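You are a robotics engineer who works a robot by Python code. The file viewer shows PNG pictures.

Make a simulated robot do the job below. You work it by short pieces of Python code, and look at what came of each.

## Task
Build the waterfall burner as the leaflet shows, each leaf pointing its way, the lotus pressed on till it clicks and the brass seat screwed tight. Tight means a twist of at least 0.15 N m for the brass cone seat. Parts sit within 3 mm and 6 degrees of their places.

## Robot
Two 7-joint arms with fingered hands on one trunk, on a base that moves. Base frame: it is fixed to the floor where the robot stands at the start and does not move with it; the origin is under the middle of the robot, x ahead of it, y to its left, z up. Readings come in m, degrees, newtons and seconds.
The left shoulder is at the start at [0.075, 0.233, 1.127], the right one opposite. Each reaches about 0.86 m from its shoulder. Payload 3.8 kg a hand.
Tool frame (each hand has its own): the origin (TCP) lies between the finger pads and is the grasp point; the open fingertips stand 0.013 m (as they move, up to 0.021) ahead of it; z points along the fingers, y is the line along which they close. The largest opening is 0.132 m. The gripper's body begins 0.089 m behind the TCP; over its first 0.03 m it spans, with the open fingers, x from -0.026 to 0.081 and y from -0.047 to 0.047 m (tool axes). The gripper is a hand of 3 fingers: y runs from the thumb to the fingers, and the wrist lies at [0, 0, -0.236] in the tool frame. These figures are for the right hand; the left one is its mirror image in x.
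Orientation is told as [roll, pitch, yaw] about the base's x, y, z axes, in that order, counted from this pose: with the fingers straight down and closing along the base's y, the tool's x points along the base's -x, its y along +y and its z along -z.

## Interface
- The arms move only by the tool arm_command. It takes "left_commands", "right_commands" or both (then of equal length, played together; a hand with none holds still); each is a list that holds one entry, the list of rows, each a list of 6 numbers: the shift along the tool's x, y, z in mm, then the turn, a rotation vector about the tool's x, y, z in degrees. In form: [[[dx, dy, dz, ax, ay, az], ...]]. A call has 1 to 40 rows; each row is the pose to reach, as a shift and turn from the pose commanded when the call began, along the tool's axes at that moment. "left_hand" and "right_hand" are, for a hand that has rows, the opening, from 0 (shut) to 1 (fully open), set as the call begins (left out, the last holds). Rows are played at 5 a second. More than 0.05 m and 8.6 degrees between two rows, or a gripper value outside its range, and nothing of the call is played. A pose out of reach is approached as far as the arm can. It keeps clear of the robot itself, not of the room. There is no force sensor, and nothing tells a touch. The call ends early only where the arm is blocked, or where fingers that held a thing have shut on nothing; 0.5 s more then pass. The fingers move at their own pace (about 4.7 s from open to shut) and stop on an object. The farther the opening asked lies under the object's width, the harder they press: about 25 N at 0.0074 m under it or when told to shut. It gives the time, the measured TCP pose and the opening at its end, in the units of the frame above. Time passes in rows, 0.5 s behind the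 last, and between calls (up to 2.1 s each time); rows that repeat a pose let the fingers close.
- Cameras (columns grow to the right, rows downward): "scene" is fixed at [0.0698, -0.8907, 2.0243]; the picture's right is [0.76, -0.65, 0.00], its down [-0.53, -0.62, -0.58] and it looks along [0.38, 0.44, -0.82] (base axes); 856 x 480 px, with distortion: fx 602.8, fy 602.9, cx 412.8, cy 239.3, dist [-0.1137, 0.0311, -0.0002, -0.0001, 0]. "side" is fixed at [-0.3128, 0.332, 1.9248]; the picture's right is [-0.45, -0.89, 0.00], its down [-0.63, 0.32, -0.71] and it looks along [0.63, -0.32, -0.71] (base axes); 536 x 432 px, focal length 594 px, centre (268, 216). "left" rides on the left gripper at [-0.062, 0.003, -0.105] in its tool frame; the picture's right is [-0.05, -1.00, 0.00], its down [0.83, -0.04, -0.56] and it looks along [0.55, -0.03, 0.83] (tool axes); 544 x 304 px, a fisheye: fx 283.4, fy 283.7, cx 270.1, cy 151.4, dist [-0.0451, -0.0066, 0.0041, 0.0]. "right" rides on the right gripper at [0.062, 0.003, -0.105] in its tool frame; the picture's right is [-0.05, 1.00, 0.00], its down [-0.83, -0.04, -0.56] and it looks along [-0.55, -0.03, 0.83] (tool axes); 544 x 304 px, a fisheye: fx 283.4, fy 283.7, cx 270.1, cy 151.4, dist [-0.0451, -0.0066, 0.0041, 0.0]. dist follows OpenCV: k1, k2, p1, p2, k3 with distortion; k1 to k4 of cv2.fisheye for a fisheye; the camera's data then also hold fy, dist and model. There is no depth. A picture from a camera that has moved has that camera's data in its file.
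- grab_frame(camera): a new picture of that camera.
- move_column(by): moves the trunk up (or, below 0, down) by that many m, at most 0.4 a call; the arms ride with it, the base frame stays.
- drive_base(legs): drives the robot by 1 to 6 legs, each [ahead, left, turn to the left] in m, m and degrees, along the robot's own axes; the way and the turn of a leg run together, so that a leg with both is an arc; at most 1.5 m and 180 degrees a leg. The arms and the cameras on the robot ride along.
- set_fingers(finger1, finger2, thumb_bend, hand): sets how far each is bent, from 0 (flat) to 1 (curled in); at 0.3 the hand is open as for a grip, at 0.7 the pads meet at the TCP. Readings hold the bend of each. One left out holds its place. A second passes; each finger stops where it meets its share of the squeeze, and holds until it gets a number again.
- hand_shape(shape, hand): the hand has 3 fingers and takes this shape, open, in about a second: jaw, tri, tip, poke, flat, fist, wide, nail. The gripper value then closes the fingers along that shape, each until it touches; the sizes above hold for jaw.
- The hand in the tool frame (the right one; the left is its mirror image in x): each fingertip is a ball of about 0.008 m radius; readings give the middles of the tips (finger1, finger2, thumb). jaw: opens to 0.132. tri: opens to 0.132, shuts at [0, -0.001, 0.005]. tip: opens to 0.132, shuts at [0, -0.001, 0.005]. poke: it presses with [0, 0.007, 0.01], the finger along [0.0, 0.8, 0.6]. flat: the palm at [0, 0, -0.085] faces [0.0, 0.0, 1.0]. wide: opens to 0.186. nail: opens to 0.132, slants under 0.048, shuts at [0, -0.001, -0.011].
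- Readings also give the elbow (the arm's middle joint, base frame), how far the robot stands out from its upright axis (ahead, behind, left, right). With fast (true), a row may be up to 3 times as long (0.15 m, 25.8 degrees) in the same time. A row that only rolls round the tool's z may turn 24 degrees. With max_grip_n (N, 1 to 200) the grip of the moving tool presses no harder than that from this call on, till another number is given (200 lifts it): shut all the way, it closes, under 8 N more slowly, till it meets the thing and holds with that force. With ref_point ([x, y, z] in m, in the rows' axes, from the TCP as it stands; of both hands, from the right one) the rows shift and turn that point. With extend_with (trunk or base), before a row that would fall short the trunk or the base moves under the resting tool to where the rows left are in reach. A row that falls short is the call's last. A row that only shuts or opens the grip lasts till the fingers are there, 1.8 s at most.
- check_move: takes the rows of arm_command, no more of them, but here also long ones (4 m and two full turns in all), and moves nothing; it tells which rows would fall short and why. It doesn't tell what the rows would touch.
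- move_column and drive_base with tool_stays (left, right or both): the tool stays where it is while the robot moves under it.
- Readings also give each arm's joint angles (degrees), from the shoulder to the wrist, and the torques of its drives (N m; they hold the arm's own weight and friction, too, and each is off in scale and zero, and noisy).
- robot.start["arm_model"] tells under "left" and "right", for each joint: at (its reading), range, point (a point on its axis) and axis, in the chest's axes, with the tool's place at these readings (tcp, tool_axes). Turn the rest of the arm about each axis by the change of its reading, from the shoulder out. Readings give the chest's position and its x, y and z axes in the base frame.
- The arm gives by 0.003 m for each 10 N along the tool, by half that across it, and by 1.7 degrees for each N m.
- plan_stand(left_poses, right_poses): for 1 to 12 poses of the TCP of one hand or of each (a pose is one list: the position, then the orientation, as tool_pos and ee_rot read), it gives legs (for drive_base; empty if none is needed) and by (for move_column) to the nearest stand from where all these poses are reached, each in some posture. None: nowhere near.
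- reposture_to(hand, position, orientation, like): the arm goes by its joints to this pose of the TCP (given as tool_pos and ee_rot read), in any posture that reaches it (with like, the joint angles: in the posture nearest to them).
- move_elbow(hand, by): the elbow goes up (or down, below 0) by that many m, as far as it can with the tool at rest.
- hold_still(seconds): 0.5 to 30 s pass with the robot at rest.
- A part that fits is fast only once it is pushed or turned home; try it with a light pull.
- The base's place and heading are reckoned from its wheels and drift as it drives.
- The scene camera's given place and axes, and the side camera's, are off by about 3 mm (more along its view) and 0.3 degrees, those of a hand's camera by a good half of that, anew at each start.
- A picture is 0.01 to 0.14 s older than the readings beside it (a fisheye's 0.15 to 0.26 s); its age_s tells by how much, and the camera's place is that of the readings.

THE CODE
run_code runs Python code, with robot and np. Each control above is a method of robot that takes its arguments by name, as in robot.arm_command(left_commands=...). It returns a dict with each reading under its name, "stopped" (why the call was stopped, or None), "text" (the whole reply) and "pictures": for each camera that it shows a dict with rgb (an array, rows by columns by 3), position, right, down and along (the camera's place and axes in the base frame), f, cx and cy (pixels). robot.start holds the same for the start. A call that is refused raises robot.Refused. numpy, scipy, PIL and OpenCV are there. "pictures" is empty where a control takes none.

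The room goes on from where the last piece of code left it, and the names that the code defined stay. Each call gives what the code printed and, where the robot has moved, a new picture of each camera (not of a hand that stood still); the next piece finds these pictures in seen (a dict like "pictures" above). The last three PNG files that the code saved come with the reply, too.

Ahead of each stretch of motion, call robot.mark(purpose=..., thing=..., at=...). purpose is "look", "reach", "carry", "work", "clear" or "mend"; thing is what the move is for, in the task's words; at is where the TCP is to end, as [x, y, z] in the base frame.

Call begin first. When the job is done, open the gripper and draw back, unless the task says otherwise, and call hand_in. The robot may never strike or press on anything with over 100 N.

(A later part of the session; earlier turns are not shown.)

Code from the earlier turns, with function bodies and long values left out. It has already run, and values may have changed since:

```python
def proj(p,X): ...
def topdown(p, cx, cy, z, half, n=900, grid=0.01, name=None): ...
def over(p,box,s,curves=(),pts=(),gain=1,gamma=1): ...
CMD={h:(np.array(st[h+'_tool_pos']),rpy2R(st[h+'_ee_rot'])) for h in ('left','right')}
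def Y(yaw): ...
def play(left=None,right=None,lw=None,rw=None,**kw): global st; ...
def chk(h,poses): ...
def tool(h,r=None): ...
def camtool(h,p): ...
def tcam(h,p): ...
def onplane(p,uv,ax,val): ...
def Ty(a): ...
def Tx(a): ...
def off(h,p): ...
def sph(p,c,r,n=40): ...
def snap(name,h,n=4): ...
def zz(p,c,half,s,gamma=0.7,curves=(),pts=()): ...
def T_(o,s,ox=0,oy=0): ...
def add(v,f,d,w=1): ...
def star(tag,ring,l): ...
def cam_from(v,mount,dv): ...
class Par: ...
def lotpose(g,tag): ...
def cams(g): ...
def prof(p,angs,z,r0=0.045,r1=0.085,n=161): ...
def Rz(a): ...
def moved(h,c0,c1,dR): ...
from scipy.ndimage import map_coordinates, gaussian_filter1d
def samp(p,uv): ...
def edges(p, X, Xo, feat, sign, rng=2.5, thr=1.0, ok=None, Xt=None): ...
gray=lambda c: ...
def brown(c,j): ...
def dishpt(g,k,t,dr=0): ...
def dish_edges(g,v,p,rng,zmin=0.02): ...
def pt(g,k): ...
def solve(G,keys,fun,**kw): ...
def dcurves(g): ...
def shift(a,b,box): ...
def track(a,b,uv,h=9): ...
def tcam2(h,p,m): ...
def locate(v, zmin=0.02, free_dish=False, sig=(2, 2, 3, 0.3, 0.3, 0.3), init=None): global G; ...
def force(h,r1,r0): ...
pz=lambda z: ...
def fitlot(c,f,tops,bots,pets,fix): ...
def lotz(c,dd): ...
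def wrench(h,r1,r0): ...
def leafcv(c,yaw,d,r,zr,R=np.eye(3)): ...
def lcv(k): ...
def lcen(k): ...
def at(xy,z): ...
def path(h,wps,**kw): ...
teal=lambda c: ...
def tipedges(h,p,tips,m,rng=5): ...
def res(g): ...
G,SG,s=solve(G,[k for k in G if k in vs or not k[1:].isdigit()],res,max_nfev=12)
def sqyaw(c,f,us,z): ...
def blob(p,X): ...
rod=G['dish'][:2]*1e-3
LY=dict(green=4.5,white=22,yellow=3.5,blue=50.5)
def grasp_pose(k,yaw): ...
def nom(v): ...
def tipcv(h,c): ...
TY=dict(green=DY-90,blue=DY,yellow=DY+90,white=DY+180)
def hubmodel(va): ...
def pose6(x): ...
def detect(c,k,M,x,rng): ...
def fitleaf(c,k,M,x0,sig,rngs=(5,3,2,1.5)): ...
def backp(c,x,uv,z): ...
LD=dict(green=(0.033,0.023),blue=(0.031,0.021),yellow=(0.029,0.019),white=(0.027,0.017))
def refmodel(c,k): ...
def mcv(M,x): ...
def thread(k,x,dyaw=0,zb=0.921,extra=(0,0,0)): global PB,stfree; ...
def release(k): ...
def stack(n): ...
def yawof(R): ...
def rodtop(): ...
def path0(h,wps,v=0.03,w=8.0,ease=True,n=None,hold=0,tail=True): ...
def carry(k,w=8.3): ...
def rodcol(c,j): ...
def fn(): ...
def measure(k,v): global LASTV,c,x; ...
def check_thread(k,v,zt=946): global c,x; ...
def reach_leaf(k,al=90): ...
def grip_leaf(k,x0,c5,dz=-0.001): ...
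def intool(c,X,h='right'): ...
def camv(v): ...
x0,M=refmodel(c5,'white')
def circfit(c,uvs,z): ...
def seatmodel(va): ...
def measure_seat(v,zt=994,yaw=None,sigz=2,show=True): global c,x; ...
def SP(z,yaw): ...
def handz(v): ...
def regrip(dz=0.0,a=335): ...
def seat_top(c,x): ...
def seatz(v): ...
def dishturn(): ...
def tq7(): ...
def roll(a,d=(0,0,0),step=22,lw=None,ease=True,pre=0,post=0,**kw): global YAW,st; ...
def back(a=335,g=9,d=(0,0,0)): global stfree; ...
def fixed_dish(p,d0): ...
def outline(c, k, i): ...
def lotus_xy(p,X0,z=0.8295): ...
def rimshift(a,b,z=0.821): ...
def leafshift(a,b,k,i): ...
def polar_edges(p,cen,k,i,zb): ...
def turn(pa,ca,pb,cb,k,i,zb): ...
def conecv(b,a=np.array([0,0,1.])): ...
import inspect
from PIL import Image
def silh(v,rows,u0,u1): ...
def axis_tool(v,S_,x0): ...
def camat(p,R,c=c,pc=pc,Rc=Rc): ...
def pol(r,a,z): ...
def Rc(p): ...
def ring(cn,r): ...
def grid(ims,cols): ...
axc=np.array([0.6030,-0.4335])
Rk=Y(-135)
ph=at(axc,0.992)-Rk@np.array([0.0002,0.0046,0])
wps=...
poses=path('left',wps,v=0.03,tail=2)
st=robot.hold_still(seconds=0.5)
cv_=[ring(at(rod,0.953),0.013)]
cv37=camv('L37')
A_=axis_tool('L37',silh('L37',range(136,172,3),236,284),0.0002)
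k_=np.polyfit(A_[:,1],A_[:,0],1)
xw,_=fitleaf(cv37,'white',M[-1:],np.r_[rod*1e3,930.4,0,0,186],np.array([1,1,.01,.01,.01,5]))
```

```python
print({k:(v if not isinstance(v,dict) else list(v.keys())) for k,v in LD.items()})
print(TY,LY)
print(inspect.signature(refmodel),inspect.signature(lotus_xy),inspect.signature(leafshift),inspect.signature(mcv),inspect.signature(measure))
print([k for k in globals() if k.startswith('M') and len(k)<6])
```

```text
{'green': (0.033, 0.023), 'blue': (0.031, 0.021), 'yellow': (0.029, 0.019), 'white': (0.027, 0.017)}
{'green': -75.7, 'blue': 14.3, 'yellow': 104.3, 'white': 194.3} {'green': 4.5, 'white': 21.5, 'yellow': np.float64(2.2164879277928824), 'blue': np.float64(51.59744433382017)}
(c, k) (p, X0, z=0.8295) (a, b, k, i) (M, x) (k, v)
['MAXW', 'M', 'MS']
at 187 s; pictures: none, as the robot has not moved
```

```python
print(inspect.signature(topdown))
print([k for k in G.keys()])
for v in G:
    if isinstance(v,str) and v[0] in 'LR' and v[1:].isdigit():
        try:
            cc_=camv(v); pp=np.array(cc_['position'])
            print(v,np.round((pp[:2]-rod)*1e3),round(pp[2],3),round(np.degrees(np.arctan2(*(pp[:2]-rod)[::-1]))),np.round(G[v],2))
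        except Exception as e: print(v,e)
```

```text
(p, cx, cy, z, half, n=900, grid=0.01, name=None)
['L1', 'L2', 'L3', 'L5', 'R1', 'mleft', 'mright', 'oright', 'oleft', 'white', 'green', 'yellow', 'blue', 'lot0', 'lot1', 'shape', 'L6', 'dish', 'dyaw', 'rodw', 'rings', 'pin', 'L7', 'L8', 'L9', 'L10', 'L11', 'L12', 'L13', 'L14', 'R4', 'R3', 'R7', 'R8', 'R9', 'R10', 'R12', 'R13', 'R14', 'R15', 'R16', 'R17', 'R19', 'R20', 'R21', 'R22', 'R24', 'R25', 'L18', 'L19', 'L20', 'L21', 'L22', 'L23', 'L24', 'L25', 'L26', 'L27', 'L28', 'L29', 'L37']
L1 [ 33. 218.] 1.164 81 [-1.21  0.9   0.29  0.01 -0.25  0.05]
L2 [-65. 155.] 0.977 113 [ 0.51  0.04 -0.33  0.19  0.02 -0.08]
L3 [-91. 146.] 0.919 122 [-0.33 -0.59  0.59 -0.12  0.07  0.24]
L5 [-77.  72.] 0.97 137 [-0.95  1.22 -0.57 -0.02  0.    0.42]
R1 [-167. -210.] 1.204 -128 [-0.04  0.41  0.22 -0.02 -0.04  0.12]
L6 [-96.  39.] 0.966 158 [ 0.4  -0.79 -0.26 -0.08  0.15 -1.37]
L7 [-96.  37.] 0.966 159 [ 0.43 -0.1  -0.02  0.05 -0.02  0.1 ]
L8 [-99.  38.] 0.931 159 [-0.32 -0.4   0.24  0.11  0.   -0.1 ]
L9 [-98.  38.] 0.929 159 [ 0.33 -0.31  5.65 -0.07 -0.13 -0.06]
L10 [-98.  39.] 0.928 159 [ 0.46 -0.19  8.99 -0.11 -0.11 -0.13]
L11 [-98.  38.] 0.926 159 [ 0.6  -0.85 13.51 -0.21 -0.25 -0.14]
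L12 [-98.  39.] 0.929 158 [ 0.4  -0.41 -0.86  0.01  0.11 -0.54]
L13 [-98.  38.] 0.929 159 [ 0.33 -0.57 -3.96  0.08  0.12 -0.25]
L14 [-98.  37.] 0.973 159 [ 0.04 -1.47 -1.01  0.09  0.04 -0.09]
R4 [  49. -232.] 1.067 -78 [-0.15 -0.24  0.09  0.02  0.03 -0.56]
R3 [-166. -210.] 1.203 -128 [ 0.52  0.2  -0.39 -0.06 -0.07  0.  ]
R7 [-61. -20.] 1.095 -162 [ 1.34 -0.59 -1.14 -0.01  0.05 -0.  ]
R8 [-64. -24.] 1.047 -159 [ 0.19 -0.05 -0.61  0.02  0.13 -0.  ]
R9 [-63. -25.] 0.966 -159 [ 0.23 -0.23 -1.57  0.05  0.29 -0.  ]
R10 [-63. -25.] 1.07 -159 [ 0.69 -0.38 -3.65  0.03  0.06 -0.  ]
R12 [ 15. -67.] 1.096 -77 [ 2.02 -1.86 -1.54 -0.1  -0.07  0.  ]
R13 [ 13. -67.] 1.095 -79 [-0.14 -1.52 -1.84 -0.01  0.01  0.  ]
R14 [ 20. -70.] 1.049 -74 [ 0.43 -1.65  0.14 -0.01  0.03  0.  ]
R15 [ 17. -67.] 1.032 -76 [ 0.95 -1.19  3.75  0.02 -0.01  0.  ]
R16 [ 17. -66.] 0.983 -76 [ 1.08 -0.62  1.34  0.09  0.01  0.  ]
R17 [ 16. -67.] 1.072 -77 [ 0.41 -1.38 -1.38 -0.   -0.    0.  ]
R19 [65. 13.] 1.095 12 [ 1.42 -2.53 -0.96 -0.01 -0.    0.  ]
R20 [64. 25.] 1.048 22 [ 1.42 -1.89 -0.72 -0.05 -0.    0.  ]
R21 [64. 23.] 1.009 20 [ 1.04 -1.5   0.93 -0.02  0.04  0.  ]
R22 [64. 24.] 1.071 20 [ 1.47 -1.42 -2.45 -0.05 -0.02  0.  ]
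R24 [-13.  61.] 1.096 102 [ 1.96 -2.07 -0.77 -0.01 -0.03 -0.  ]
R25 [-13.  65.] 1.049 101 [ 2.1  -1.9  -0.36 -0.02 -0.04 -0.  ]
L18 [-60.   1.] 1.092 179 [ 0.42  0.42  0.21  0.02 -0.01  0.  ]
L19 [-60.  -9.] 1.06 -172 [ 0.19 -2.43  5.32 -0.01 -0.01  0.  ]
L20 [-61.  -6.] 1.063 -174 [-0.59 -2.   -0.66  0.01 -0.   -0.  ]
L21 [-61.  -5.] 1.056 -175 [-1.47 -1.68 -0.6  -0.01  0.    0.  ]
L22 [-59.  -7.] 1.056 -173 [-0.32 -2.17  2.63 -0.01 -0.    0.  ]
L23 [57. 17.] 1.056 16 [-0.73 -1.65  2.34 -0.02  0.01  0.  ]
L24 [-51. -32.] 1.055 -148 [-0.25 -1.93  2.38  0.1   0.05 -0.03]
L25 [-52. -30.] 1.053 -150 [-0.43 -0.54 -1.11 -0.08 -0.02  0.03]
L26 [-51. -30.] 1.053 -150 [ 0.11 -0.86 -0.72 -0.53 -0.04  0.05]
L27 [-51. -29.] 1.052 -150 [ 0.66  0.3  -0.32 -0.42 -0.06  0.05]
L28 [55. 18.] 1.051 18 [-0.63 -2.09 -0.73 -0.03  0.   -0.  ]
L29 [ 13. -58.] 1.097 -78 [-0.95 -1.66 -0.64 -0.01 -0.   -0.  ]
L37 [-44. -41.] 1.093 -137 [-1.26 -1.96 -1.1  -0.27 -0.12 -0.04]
at 187 s; pictures: none, as the robot has not moved
```

```python
def tdv(c,cx,cy,z,half,n=600,rot=0,gamma=0.6):
    s=np.linspace(-half,half,n); X,Yy=np.meshgrid(s,s[::-1])
    P=np.c_[X.ravel()+cx,Yy.ravel()+cy]-rod
    th=np.radians(rot); Rm=np.array([[np.cos(th),-np.sin(th)],[np.sin(th),np.cos(th)]])
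    P=P@Rm.T+rod
    uv=proj(c,np.c_[P,np.full(len(P),z)])
    im=np.stack([map_coordinates(c['rgb'][:,:,i].astype(float),[uv[:,1],uv[:,0]],order=3,mode='constant') for i in range(3)],1).reshape(n,n,3)
    return Image.fromarray((255*np.clip(im/255,0,1)**gamma).astype(np.uint8))
from PIL import ImageDraw
def rays(im,cx,cy,half,angs):
    d=ImageDraw.Draw(im); n=im.width
    for a_ in angs:
        for r_ in np.arange(0.01,0.07,0.002):
            p=pol(r_,a_,0); u=(p[0]-cx+half)/(2*half)*(n-1); v=(half-(p[1]-cy))/(2*half)*(n-1)
            d.ellipse([u-1,v-1,u+1,v+1],fill='red')
    return im
lp=pol(0.039,147,0)
ims=[rays(tdv(camv(v),lp[0],lp[1],0.830,0.025),lp[0],lp[1],0.025,range(125,175,5)) for v in ('L14','R7','L18','R24','L29','L37')]
grid(ims,3)
gp=pol(0.033,-78,0)
print(G['green'], G['lot1'])
```

```text
[ 646.00437681 -606.86804788  825.64210604] [ 566.56800767 -415.49784966  870.77586961    1.24522764   -2.47845155
  110.19327775]
at 187 s; pictures: q47.png
```

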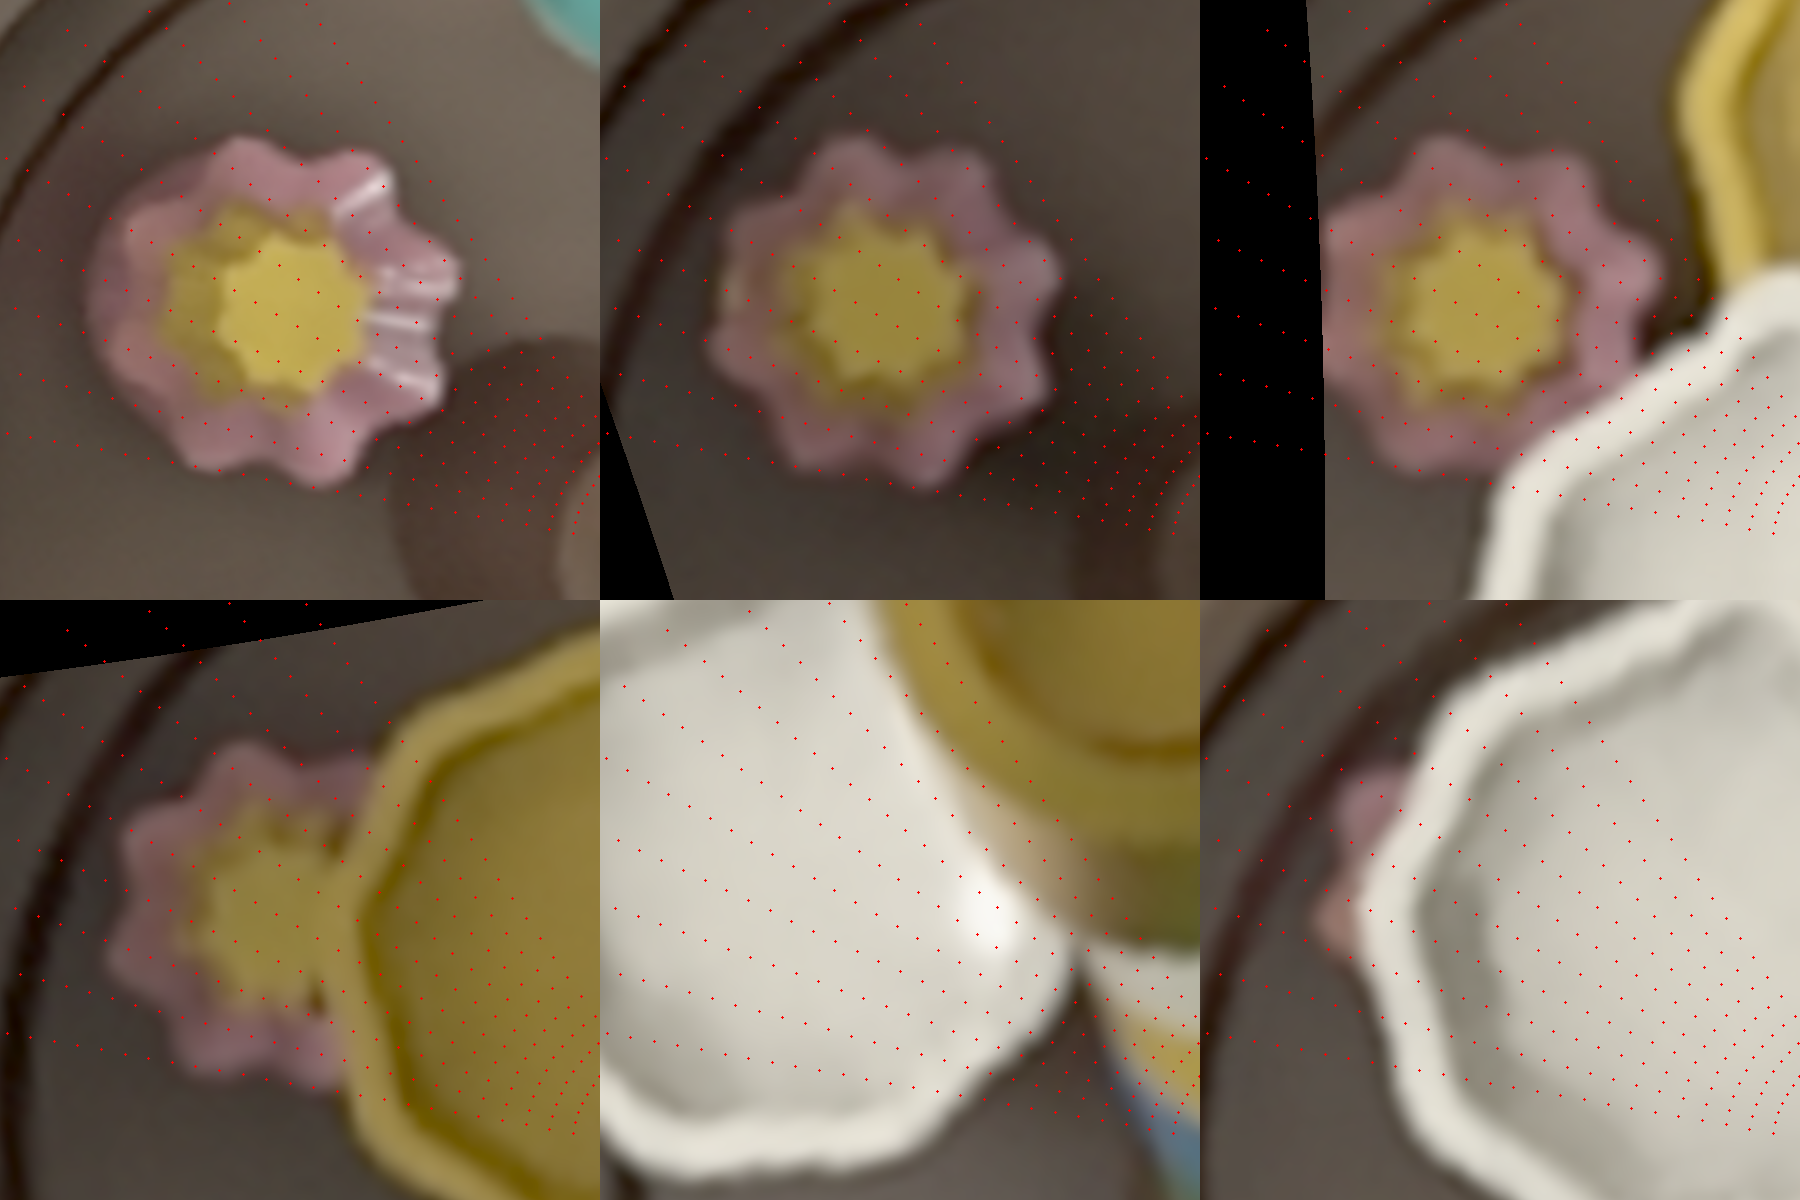

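```python
print(G['rodw'],G['dyaw'],G['pin'],G['dish'])
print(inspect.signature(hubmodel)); print([ (type(m), (np.shape(m[0]) if isinstance(m,(tuple,list)) else np.shape(m))) for m in M])
for m in M[:6]:
    try: print(np.round(np.array(m[0])[[0,-1]]*1e3,2))
    except Exception as e: print(m)
def sampc(c,P,z):
    uv=proj(c,np.c_[P,np.full(len(P),z)])
    return np.stack([map_coordinates(c['rgb'][:,:,i].astype(float),[uv[:,1],uv[:,0]],order=3,mode='nearest') for i in range(3)],1)
def rotp(P,deg,cn=None):
    cn=rod if cn is None else cn
    th=np.radians(deg); Rm=np.array([[np.cos(th),-np.sin(th)],[np.sin(th),np.cos(th)]]); return (P-cn)@Rm.T+cn
# visible lotus patch in L37 (panel pixels -> world)
import cv2
mask=np.zeros((600,600),np.uint8); cv2.fillPoly(mask,[np.array([[135,150],[200,145],[195,200],[150,275],[140,345],[150,400],[90,390],[95,260]])],1)
vv,uu=np.nonzero(mask[::3,::3]); P=np.c_[lp[0]-0.025+uu*3/599*0.05, lp[1]+0.025-vv*3/599*0.05]
I37=np.sqrt(sampc(cv37,P,0.830)[:,0].clip(0))
for v in ('L14','R7','R8','R24','R25','R10'):
    cc_=camv(v); sc_=[]
    angs=np.arange(0,8,0.1)
    for a_ in angs: sc_.append(np.corrcoef(I37,np.sqrt(sampc(cc_,rotp(P,a_),0.830)[:,0].clip(0)))[0,1])
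    try:
        l_=lotus_xy(cc_,[0.568,-0.415],0.830); la=np.degrees(np.arctan2(*(np.array(l_)[:2]-rod)[::-1]))
    except Exception as e: la=np.nan
    print(v,round(angs[np.argmax(sc_)],2),round(max(sc_),3),'lotus az',round(la,2))
```

```text
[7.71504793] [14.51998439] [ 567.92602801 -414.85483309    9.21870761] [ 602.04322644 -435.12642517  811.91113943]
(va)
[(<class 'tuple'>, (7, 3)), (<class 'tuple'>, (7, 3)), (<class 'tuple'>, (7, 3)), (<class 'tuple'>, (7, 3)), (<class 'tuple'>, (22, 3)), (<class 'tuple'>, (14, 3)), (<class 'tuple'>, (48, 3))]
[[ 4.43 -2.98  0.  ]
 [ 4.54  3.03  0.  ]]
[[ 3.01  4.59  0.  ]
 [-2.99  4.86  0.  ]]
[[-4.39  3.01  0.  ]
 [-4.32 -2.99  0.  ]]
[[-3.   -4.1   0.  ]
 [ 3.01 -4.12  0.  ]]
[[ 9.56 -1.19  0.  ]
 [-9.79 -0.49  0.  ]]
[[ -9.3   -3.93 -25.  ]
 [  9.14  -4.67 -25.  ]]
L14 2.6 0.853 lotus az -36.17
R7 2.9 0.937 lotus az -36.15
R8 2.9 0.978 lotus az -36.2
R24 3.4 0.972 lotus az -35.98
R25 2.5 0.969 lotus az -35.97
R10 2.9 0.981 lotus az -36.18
at 187 s; pictures: none, as the robot has not moved
```

```python
print(lotus_xy(camv('R8'),[0.568,-0.415],0.830))
print(np.round(M[-1][0][::6]*1e3,1))
ZT={'green':0.9304-0.075,'blue':0.9304-0.05,'yellow':0.9304-0.025,'white':0.9304}
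zr=M[-1][0][:,2].mean(); print(zr)
ims=[]
for k,vs in (('white',('L18','L20','L29','L37')),('yellow',('R24','L18','L28','L37')),('blue',('R19','L23','L28','L37')),('green',('R13','L18','L29','L37'))):
    cn=pol(LD[k][0]*0.8,TY[k],0)
    for v in vs: ims.append(rays(tdv(camv(v),cn[0],cn[1],ZT[k]+zr,0.04,n=400),cn[0],cn[1],0.04,[TY[k]]))
grid(ims,4)
```

```text
[ 567.05772194 -414.95892861]
[[ 10.5 -10.7 -15.5]
 [ 14.2 -15.8 -15.5]
 [ 18.8 -21.4 -15.5]
 [ 27.  -19.4 -15.5]
 [ 32.6 -17.2 -15.5]
 [ 37.9 -15.  -15.5]
 [ 40.8 -10.1 -15.5]
 [ 43.7  -5.4 -15.5]]
-0.0155
at 187 s; pictures: q48.png
```

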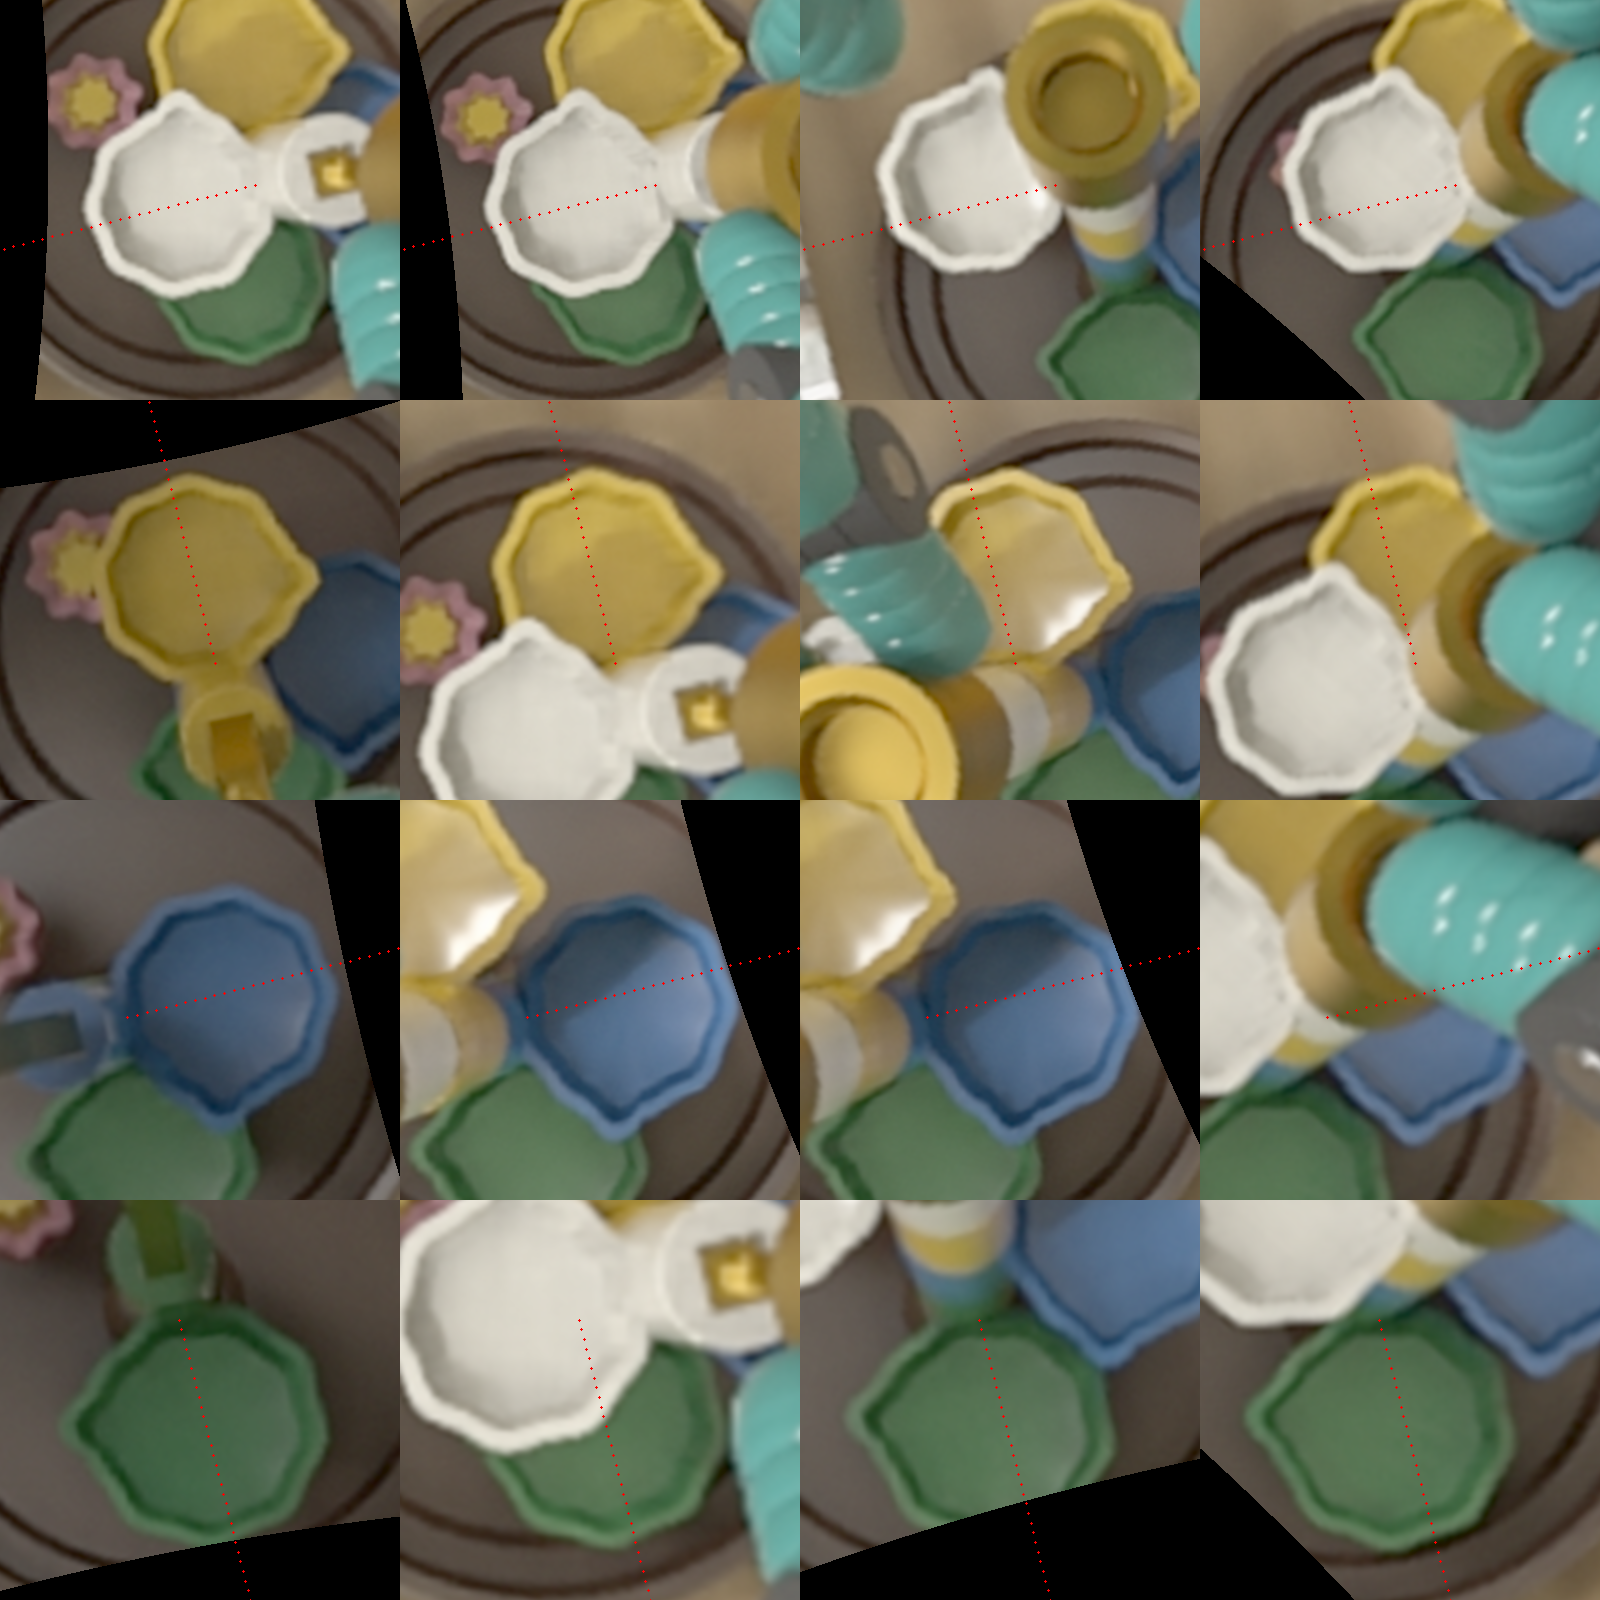

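```python
for v in ('L18','L20','L21','L24','L25','L27','L29','L37'):
    cc_=camv(v)
    try:
        xw,_=fitleaf(cc_,'white',M[-1:],np.r_[rod*1e3,930.4,0,0,192 if v<'L24' else 186],np.array([1,1,1,.01,.01,5]))
    except Exception as e: print(v,e)
    if v in ('L18','L20','L21'):
        l_=lotus_xy(cc_,[0.568,-0.415],0.830)/1e3; print('   ',v,'lotus az',np.degrees(np.arctan2(*(l_-rod)[::-1])))
for v in ('L14','R7','R8','R10'):
    l_=lotus_xy(camv(v),[0.568,-0.415],0.830)/1e3; print('   ',v,'lotus az',np.degrees(np.arctan2(*(l_-rod)[::-1])))
```

```text
white [ 601.63 -434.8   931.54    0.      0.    195.02] [0.12 0.19 0.78 0.01 0.01 0.42] 54 0.11
    L18 lotus az 149.55994264197219
white [ 601.64 -434.89  932.06    0.      0.    194.84] [0.12 0.16 0.62 0.01 0.01 0.35] 54 0.13
    L20 lotus az 149.53692585032425
white [ 601.53 -434.66  932.19    0.      0.    194.91] [0.12 0.15 0.58 0.01 0.01 0.33] 54 0.14
    L21 lotus az 150.07401915132894
white [ 601.29 -435.16  932.56    0.      0.    190.78] [0.09 0.22 0.61 0.01 0.01 0.34] 54 0.1
white [ 601.59 -434.77  932.39    0.      0.    193.52] [0.09 0.21 0.58 0.01 0.01 0.34] 54 0.13
white [ 602.24 -434.14  931.71    0.      0.    192.29] [0.09 0.21 0.58 0.01 0.01 0.35] 54 0.14
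white [ 600.86 -434.67  930.17    0.     -0.    184.76] [0.27 0.39 0.87 0.01 0.01 0.54] 47 0.13
white [ 601.97 -434.77  931.17    0.      0.    184.82] [0.07 0.29 0.79 0.01 0.01 0.44] 54 0.11
    L14 lotus az 149.50776965454097
    R7 lotus az 149.25869190572146
    R8 lotus az 150.03857531133838
    R10 lotus az 149.72073091876112
at 187 s; pictures: none, as the robot has not moved
```

```python
ims=[]
for k,v in (('white','L20'),('yellow','R25'),('blue','R20'),('green','R14'),('white','L37'),('green','L37')):
    cn=pol(LD[k][0],TY[k],0)
    # leaf's nominal direction to the right
    im=tdv(camv(v),rod[0]+LD[k][0]-0.005,rod[1],ZT[k]+zr+0.001,0.035,n=600,rot=TY[k])
    d_=ImageDraw.Draw(im)
    for xx in np.arange(-0.01,0.066,0.002):
        u=(xx-(LD[k][0]-0.005)+0.035)/0.07*599; d_.ellipse([u-1,298.5,u+1,300.5],fill='red')
    for a_ in range(0,360,6):
        u=(0.005+(LD[k][1]+0.0015)*np.cos(np.radians(a_))+0.035)/0.07*599; w_=(0.035-(LD[k][1]+0.0015)*np.sin(np.radians(a_)))/0.07*599
        d_.ellipse([u-1,w_-1,u+1,w_+1],fill='red')
    ims.append(im)
grid(ims,3)
```

```text
at 187 s; pictures: q49.png
```

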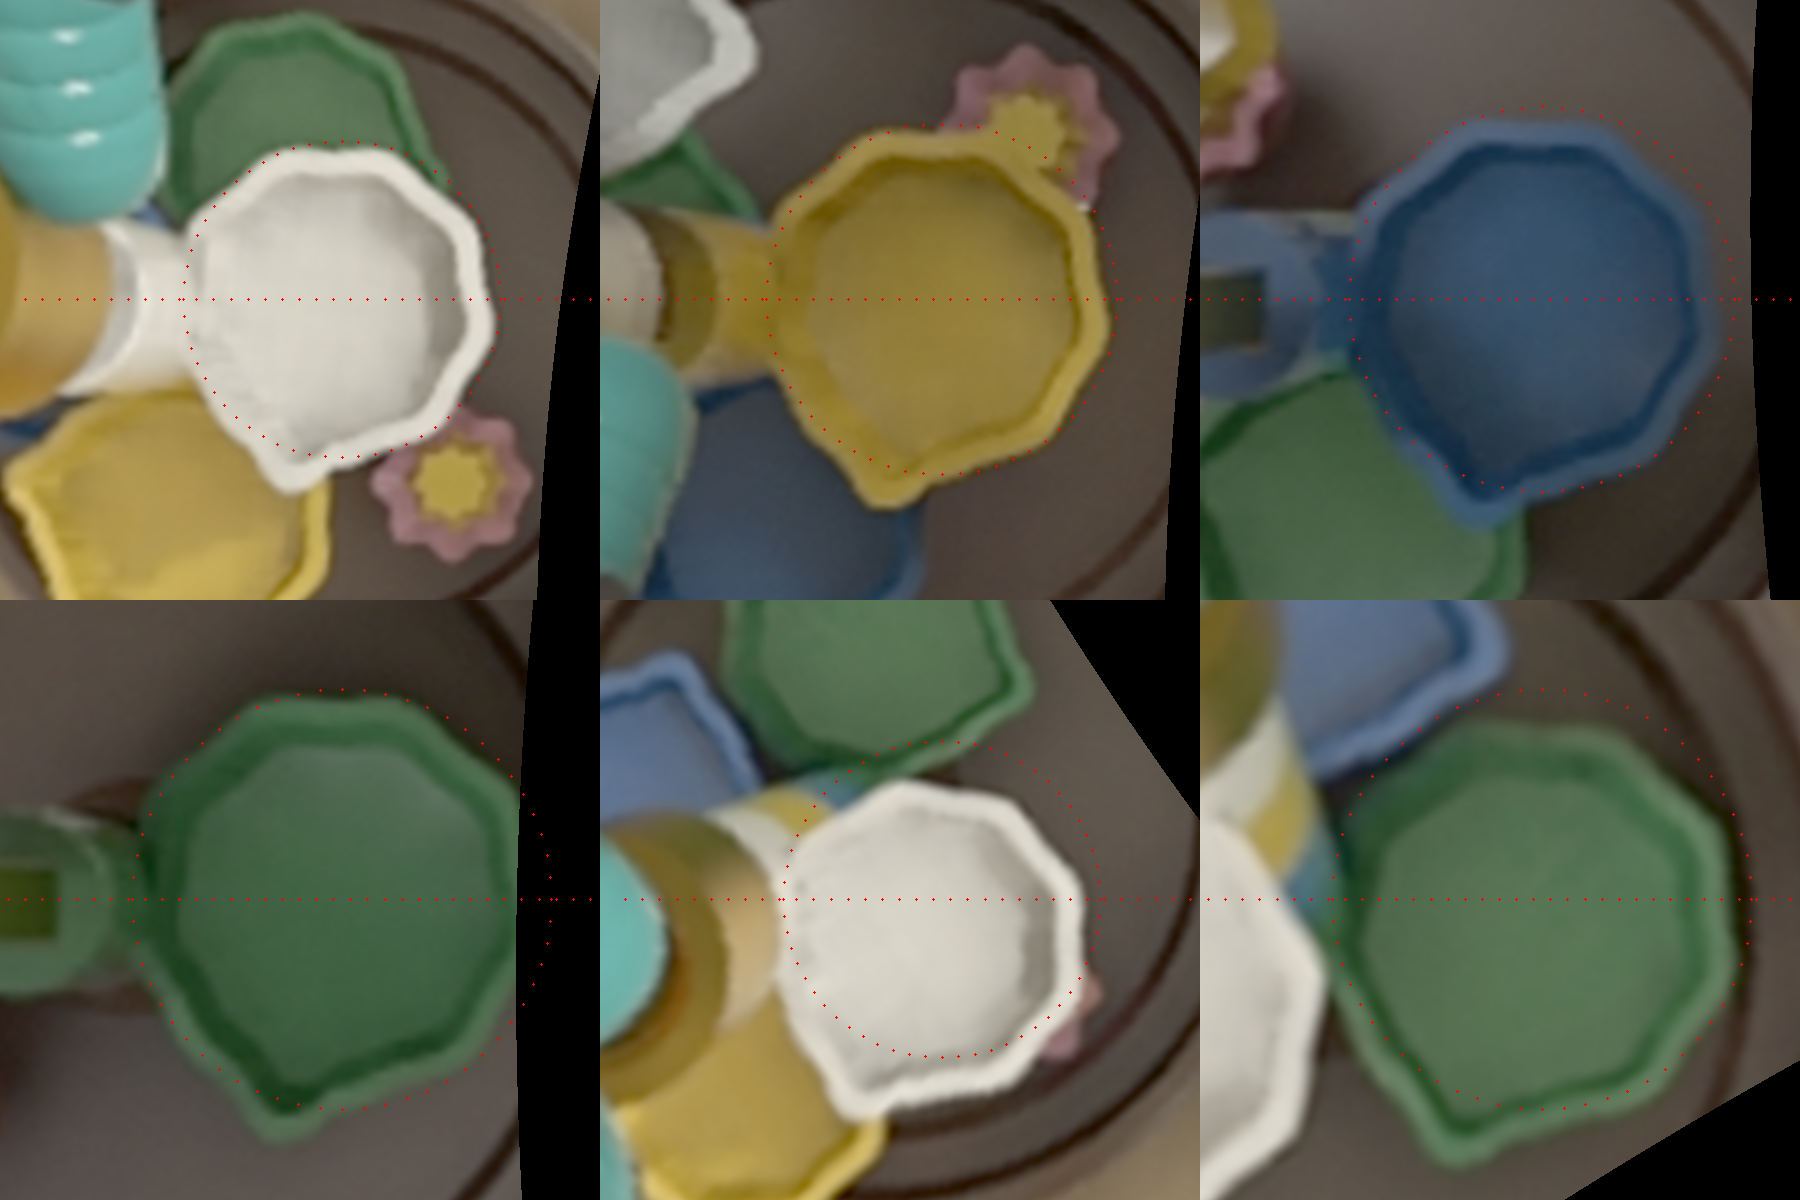

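```python
print([type(x) for x in M[-1]], M[-1][1:] if np.ndim(M[-1][1])==0 else [np.shape(x) for x in M[-1]])
def rimmodel(k):
    P=M[-1][0].copy(); s=(LD[k][1]+0.0015)/(0.0185)
    P[:,:2]=(P[:,:2]-[0.027,0])*s+[LD[k][0],0]
    return P
print(np.round(M[-1][0][:,:2]*1e3,1).tolist())
ims=[]
for k,v in (('yellow','L20'),('yellow','L37'),('yellow','L29'),('blue','L23'),('blue','L37'),('blue','L29')):
    im=tdv(camv(v),rod[0]+LD[k][0]-0.005,rod[1],ZT[k]+zr+0.001,0.035,n=600,rot=TY[k]-(0 if v<'L25' else (9 if k=='yellow' else 6)))
    d_=ImageDraw.Draw(im)
    for xx in np.arange(-0.01,0.066,0.002):
        u=(xx-(LD[k][0]-0.005)+0.035)/0.07*599; d_.ellipse([u-1,298.5,u+1,300.5],fill='red')
    for a_ in range(0,360,6):
        u=(0.005+(LD[k][1]+0.0015)*np.cos(np.radians(a_))+0.035)/0.07*599; w_=(0.035-(LD[k][1]+0.0015)*np.sin(np.radians(a_)))/0.07*599
        d_.ellipse([u-1,w_-1,u+1,w_+1],fill='red')
    ims.append(im)
grid(ims,3)
```

```text
[<class 'numpy.ndarray'>, <class 'numpy.ndarray'>, <class 'numpy.ndarray'>, <class 'str'>] [(48, 3), (48, 3), (48, 3), ()]
[[10.5, -10.7], [11.0, -11.6], [11.3, -12.7], [11.9, -13.6], [12.6, -14.4], [13.3, -15.2], [14.2, -15.8], [15.1, -16.4], [15.8, -17.2], [16.5, -18.2], [17.2, -19.2], [17.9, -20.5], [18.8, -21.4], [19.9, -22.0], [21.1, -22.1], [22.4, -21.8], [23.7, -21.1], [24.9, -20.1], [27.0, -19.4], [28.0, -19.0], [29.0, -18.6], [29.9, -18.2], [30.8, -17.8], [31.7, -17.5], [32.6, -17.2], [33.5, -16.9], [34.4, -16.7], [35.4, -16.4], [36.2, -16.0], [37.1, -15.6], [37.9, -15.0], [38.5, -14.2], [39.1, -13.5], [39.4, -12.4], [39.9, -11.6], [40.4, -10.9], [40.8, -10.1], [41.3, -9.3], [41.8, -8.5], [42.2, -7.8], [42.8, -7.0], [43.3, -6.3], [43.7, -5.4], [44.1, -4.6], [44.0, -3.6], [44.2, -2.7], [43.9, -1.8], [44.0, -0.9]]
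at 187 s; pictures: q50.png
```

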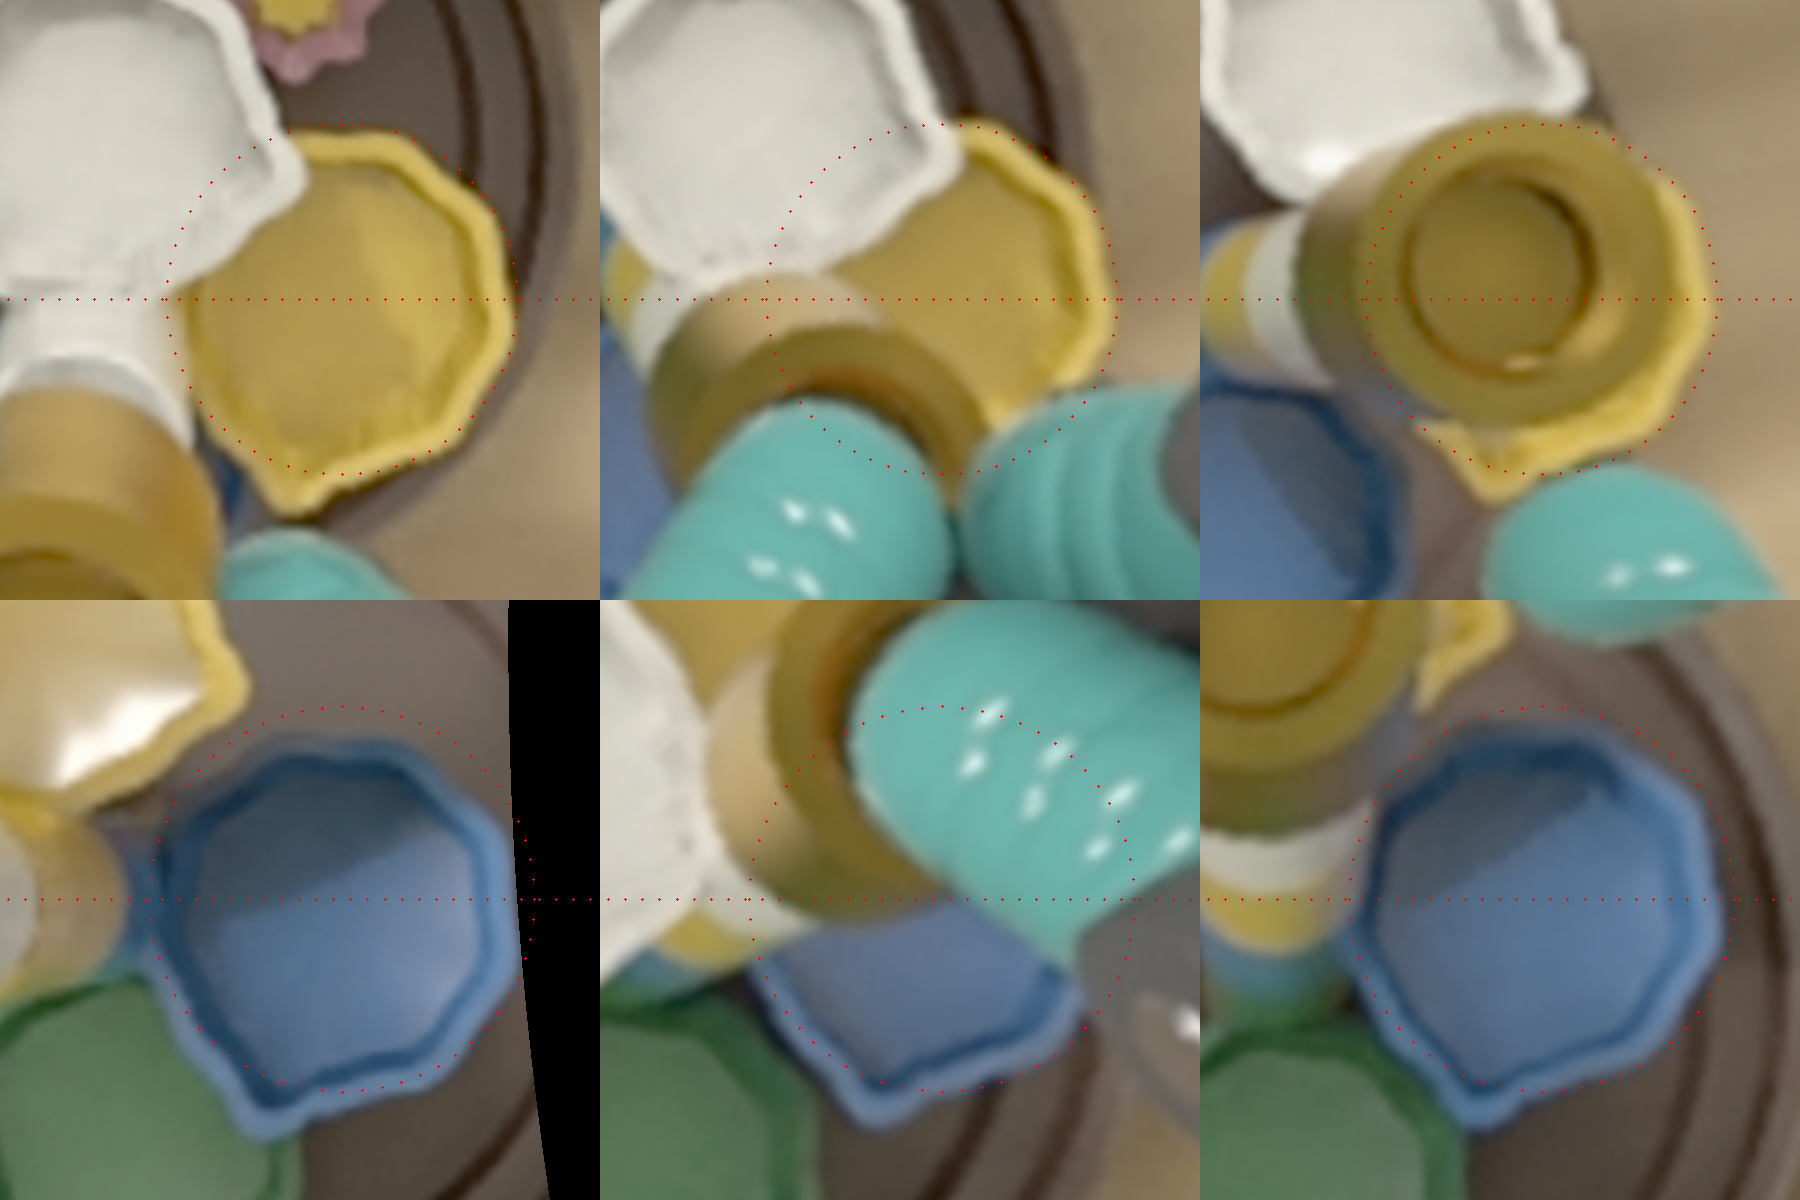

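```python
axc=np.array([0.6034,-0.4331]); Rn=Y(-62); tb=np.array([-0.012,0.0075,0.005])
def nudge_tcp(az,r_=0.0426,z=0.9145,R=Rn): return np.r_[axc+r_*np.array([np.cos(np.radians(az)),np.sin(np.radians(az))]),z]-R@tb
pn=nudge_tcp(141.5); print(pn)
p0,R0=CMD['left']
wps=[((p0+pn)/2*[1,1,0]+[0,0,0.992],Y(-100)),(at(pn[:2],0.972),Y(-66)),(at(pn[:2],0.945),Rn),(pn,Rn)]
poses=path('left',wps,v=0.016,tail=2)
for p,R in poses: print(np.round(p,4),round(yawof(R),1))
chk('left',poses)
```

```text
[ 0.55780513 -0.39950654  0.9195    ]
[ 0.5981 -0.4292  0.992 ] 227.6
[ 0.5949 -0.4269  0.992 ] 232.9
[ 0.5902 -0.4235  0.992 ] 240.8
[ 0.5855 -0.42    0.992 ] 248.7
[ 0.5807 -0.4165  0.992 ] 256.6
[ 0.5756 -0.4127  0.9915] 264.5
[ 0.5693 -0.408   0.9888] 272.5
[ 0.5632 -0.4035  0.9839] 280.4
[ 0.5589 -0.4003  0.9774] 288.3
[ 0.5578 -0.3995  0.9692] 294.6
[ 0.5578 -0.3995  0.9525] 297.0
[ 0.5578 -0.3995  0.936 ] 298.0
[ 0.5578 -0.3995  0.9255] 298.0
[ 0.5578 -0.3995  0.9202] 298.0
[ 0.5578 -0.3995  0.9195] 298.0
[ 0.5578 -0.3995  0.9195] 298.0
every row is in reach
left fingertips at the last pose, as now bent (base frame): [[0.57, -0.404, 0.913], [0.561, -0.382, 0.913], [0.552, -0.401, 0.914]]
at 187 s; pictures: scene, side
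```

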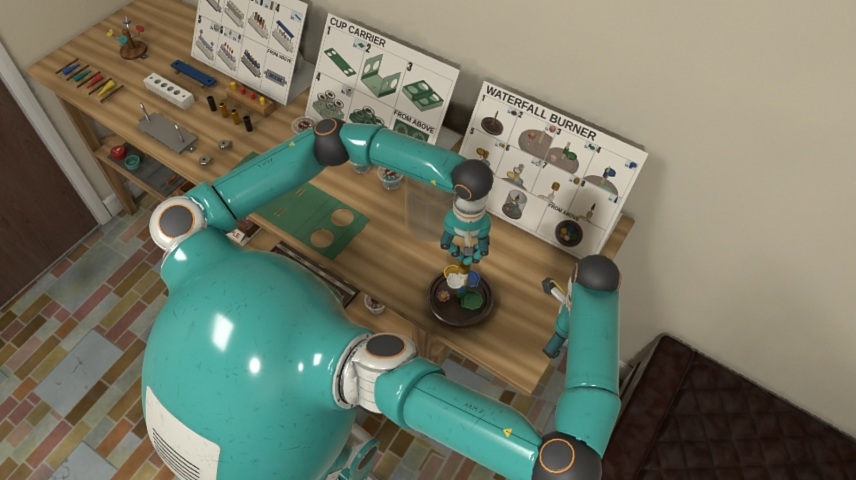

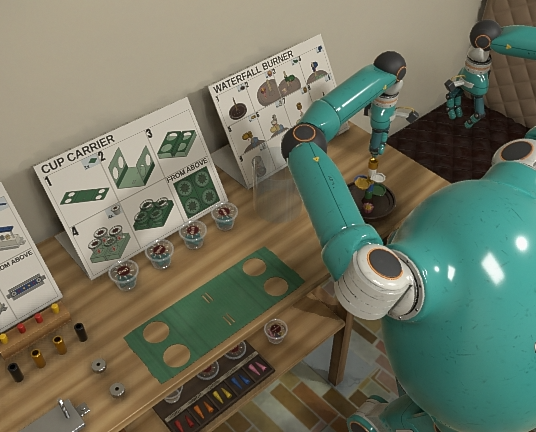

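```python
robot.mark(purpose='mend',thing='white leaf',at=[float(v) for v in pn])
r=play(left=poses); stfree=st
snap('L38','left'); c=nom('L38')
try:
    locate('L38',zmin=0.2,sig=(3,3,3,.1,.1,.4)); c=camv('L38')
except Exception as e: print('loc',e)
xw,_=fitleaf(c,'white',M[-1:],np.r_[rod*1e3,931.4,0,0,184.8],np.array([1,1,1,.01,.01,5]))
over(c,(120,0,420,200),4,dcurves(G)[:4]+tipcv('left',c),gamma=0.6).save(fn())
```

```text
left pos [0.5574, -0.398, 0.9193] rot [0.0, 0.0, -61.9] err mm [-0.4  1.5 -0.2] w 0.0 bend [0.7, 0.69, 0.7]
   tips [[-0.0117, 0.0079, 0.0046], [0.0113, 0.01, 0.0048], [-0.0003, -0.0067, 0.0044]] q [117.3, 17.0, -72.8, 90.0, -86.2, 91.3, -68.0] tq [14.7, 3.92, 7.07, -1.03, -0.08, -0.19, 0.05]
   t 190.6 stopped None chest [0.1874, -0.3481, 1.1122]
["left joints allow a turn about the tool's z of: [100.0, -240.0]"]
L38 off [ 1.6  0.4 -0.4] [-0.1   0.1  -0.06]
L38 dev [ 1.09  0.46  6.67 -0.9   0.   -0.1 ] sd [0.35 0.54 2.27 0.28 0.1  0.42] n 22 med 0.16
white [ 600.5  -430.7   928.48    0.     -0.    185.34] [0.14 0.27 0.75 0.01 0.01 0.56] 43 0.44
at 191 s; pictures: scene, left, side, q51.png
```

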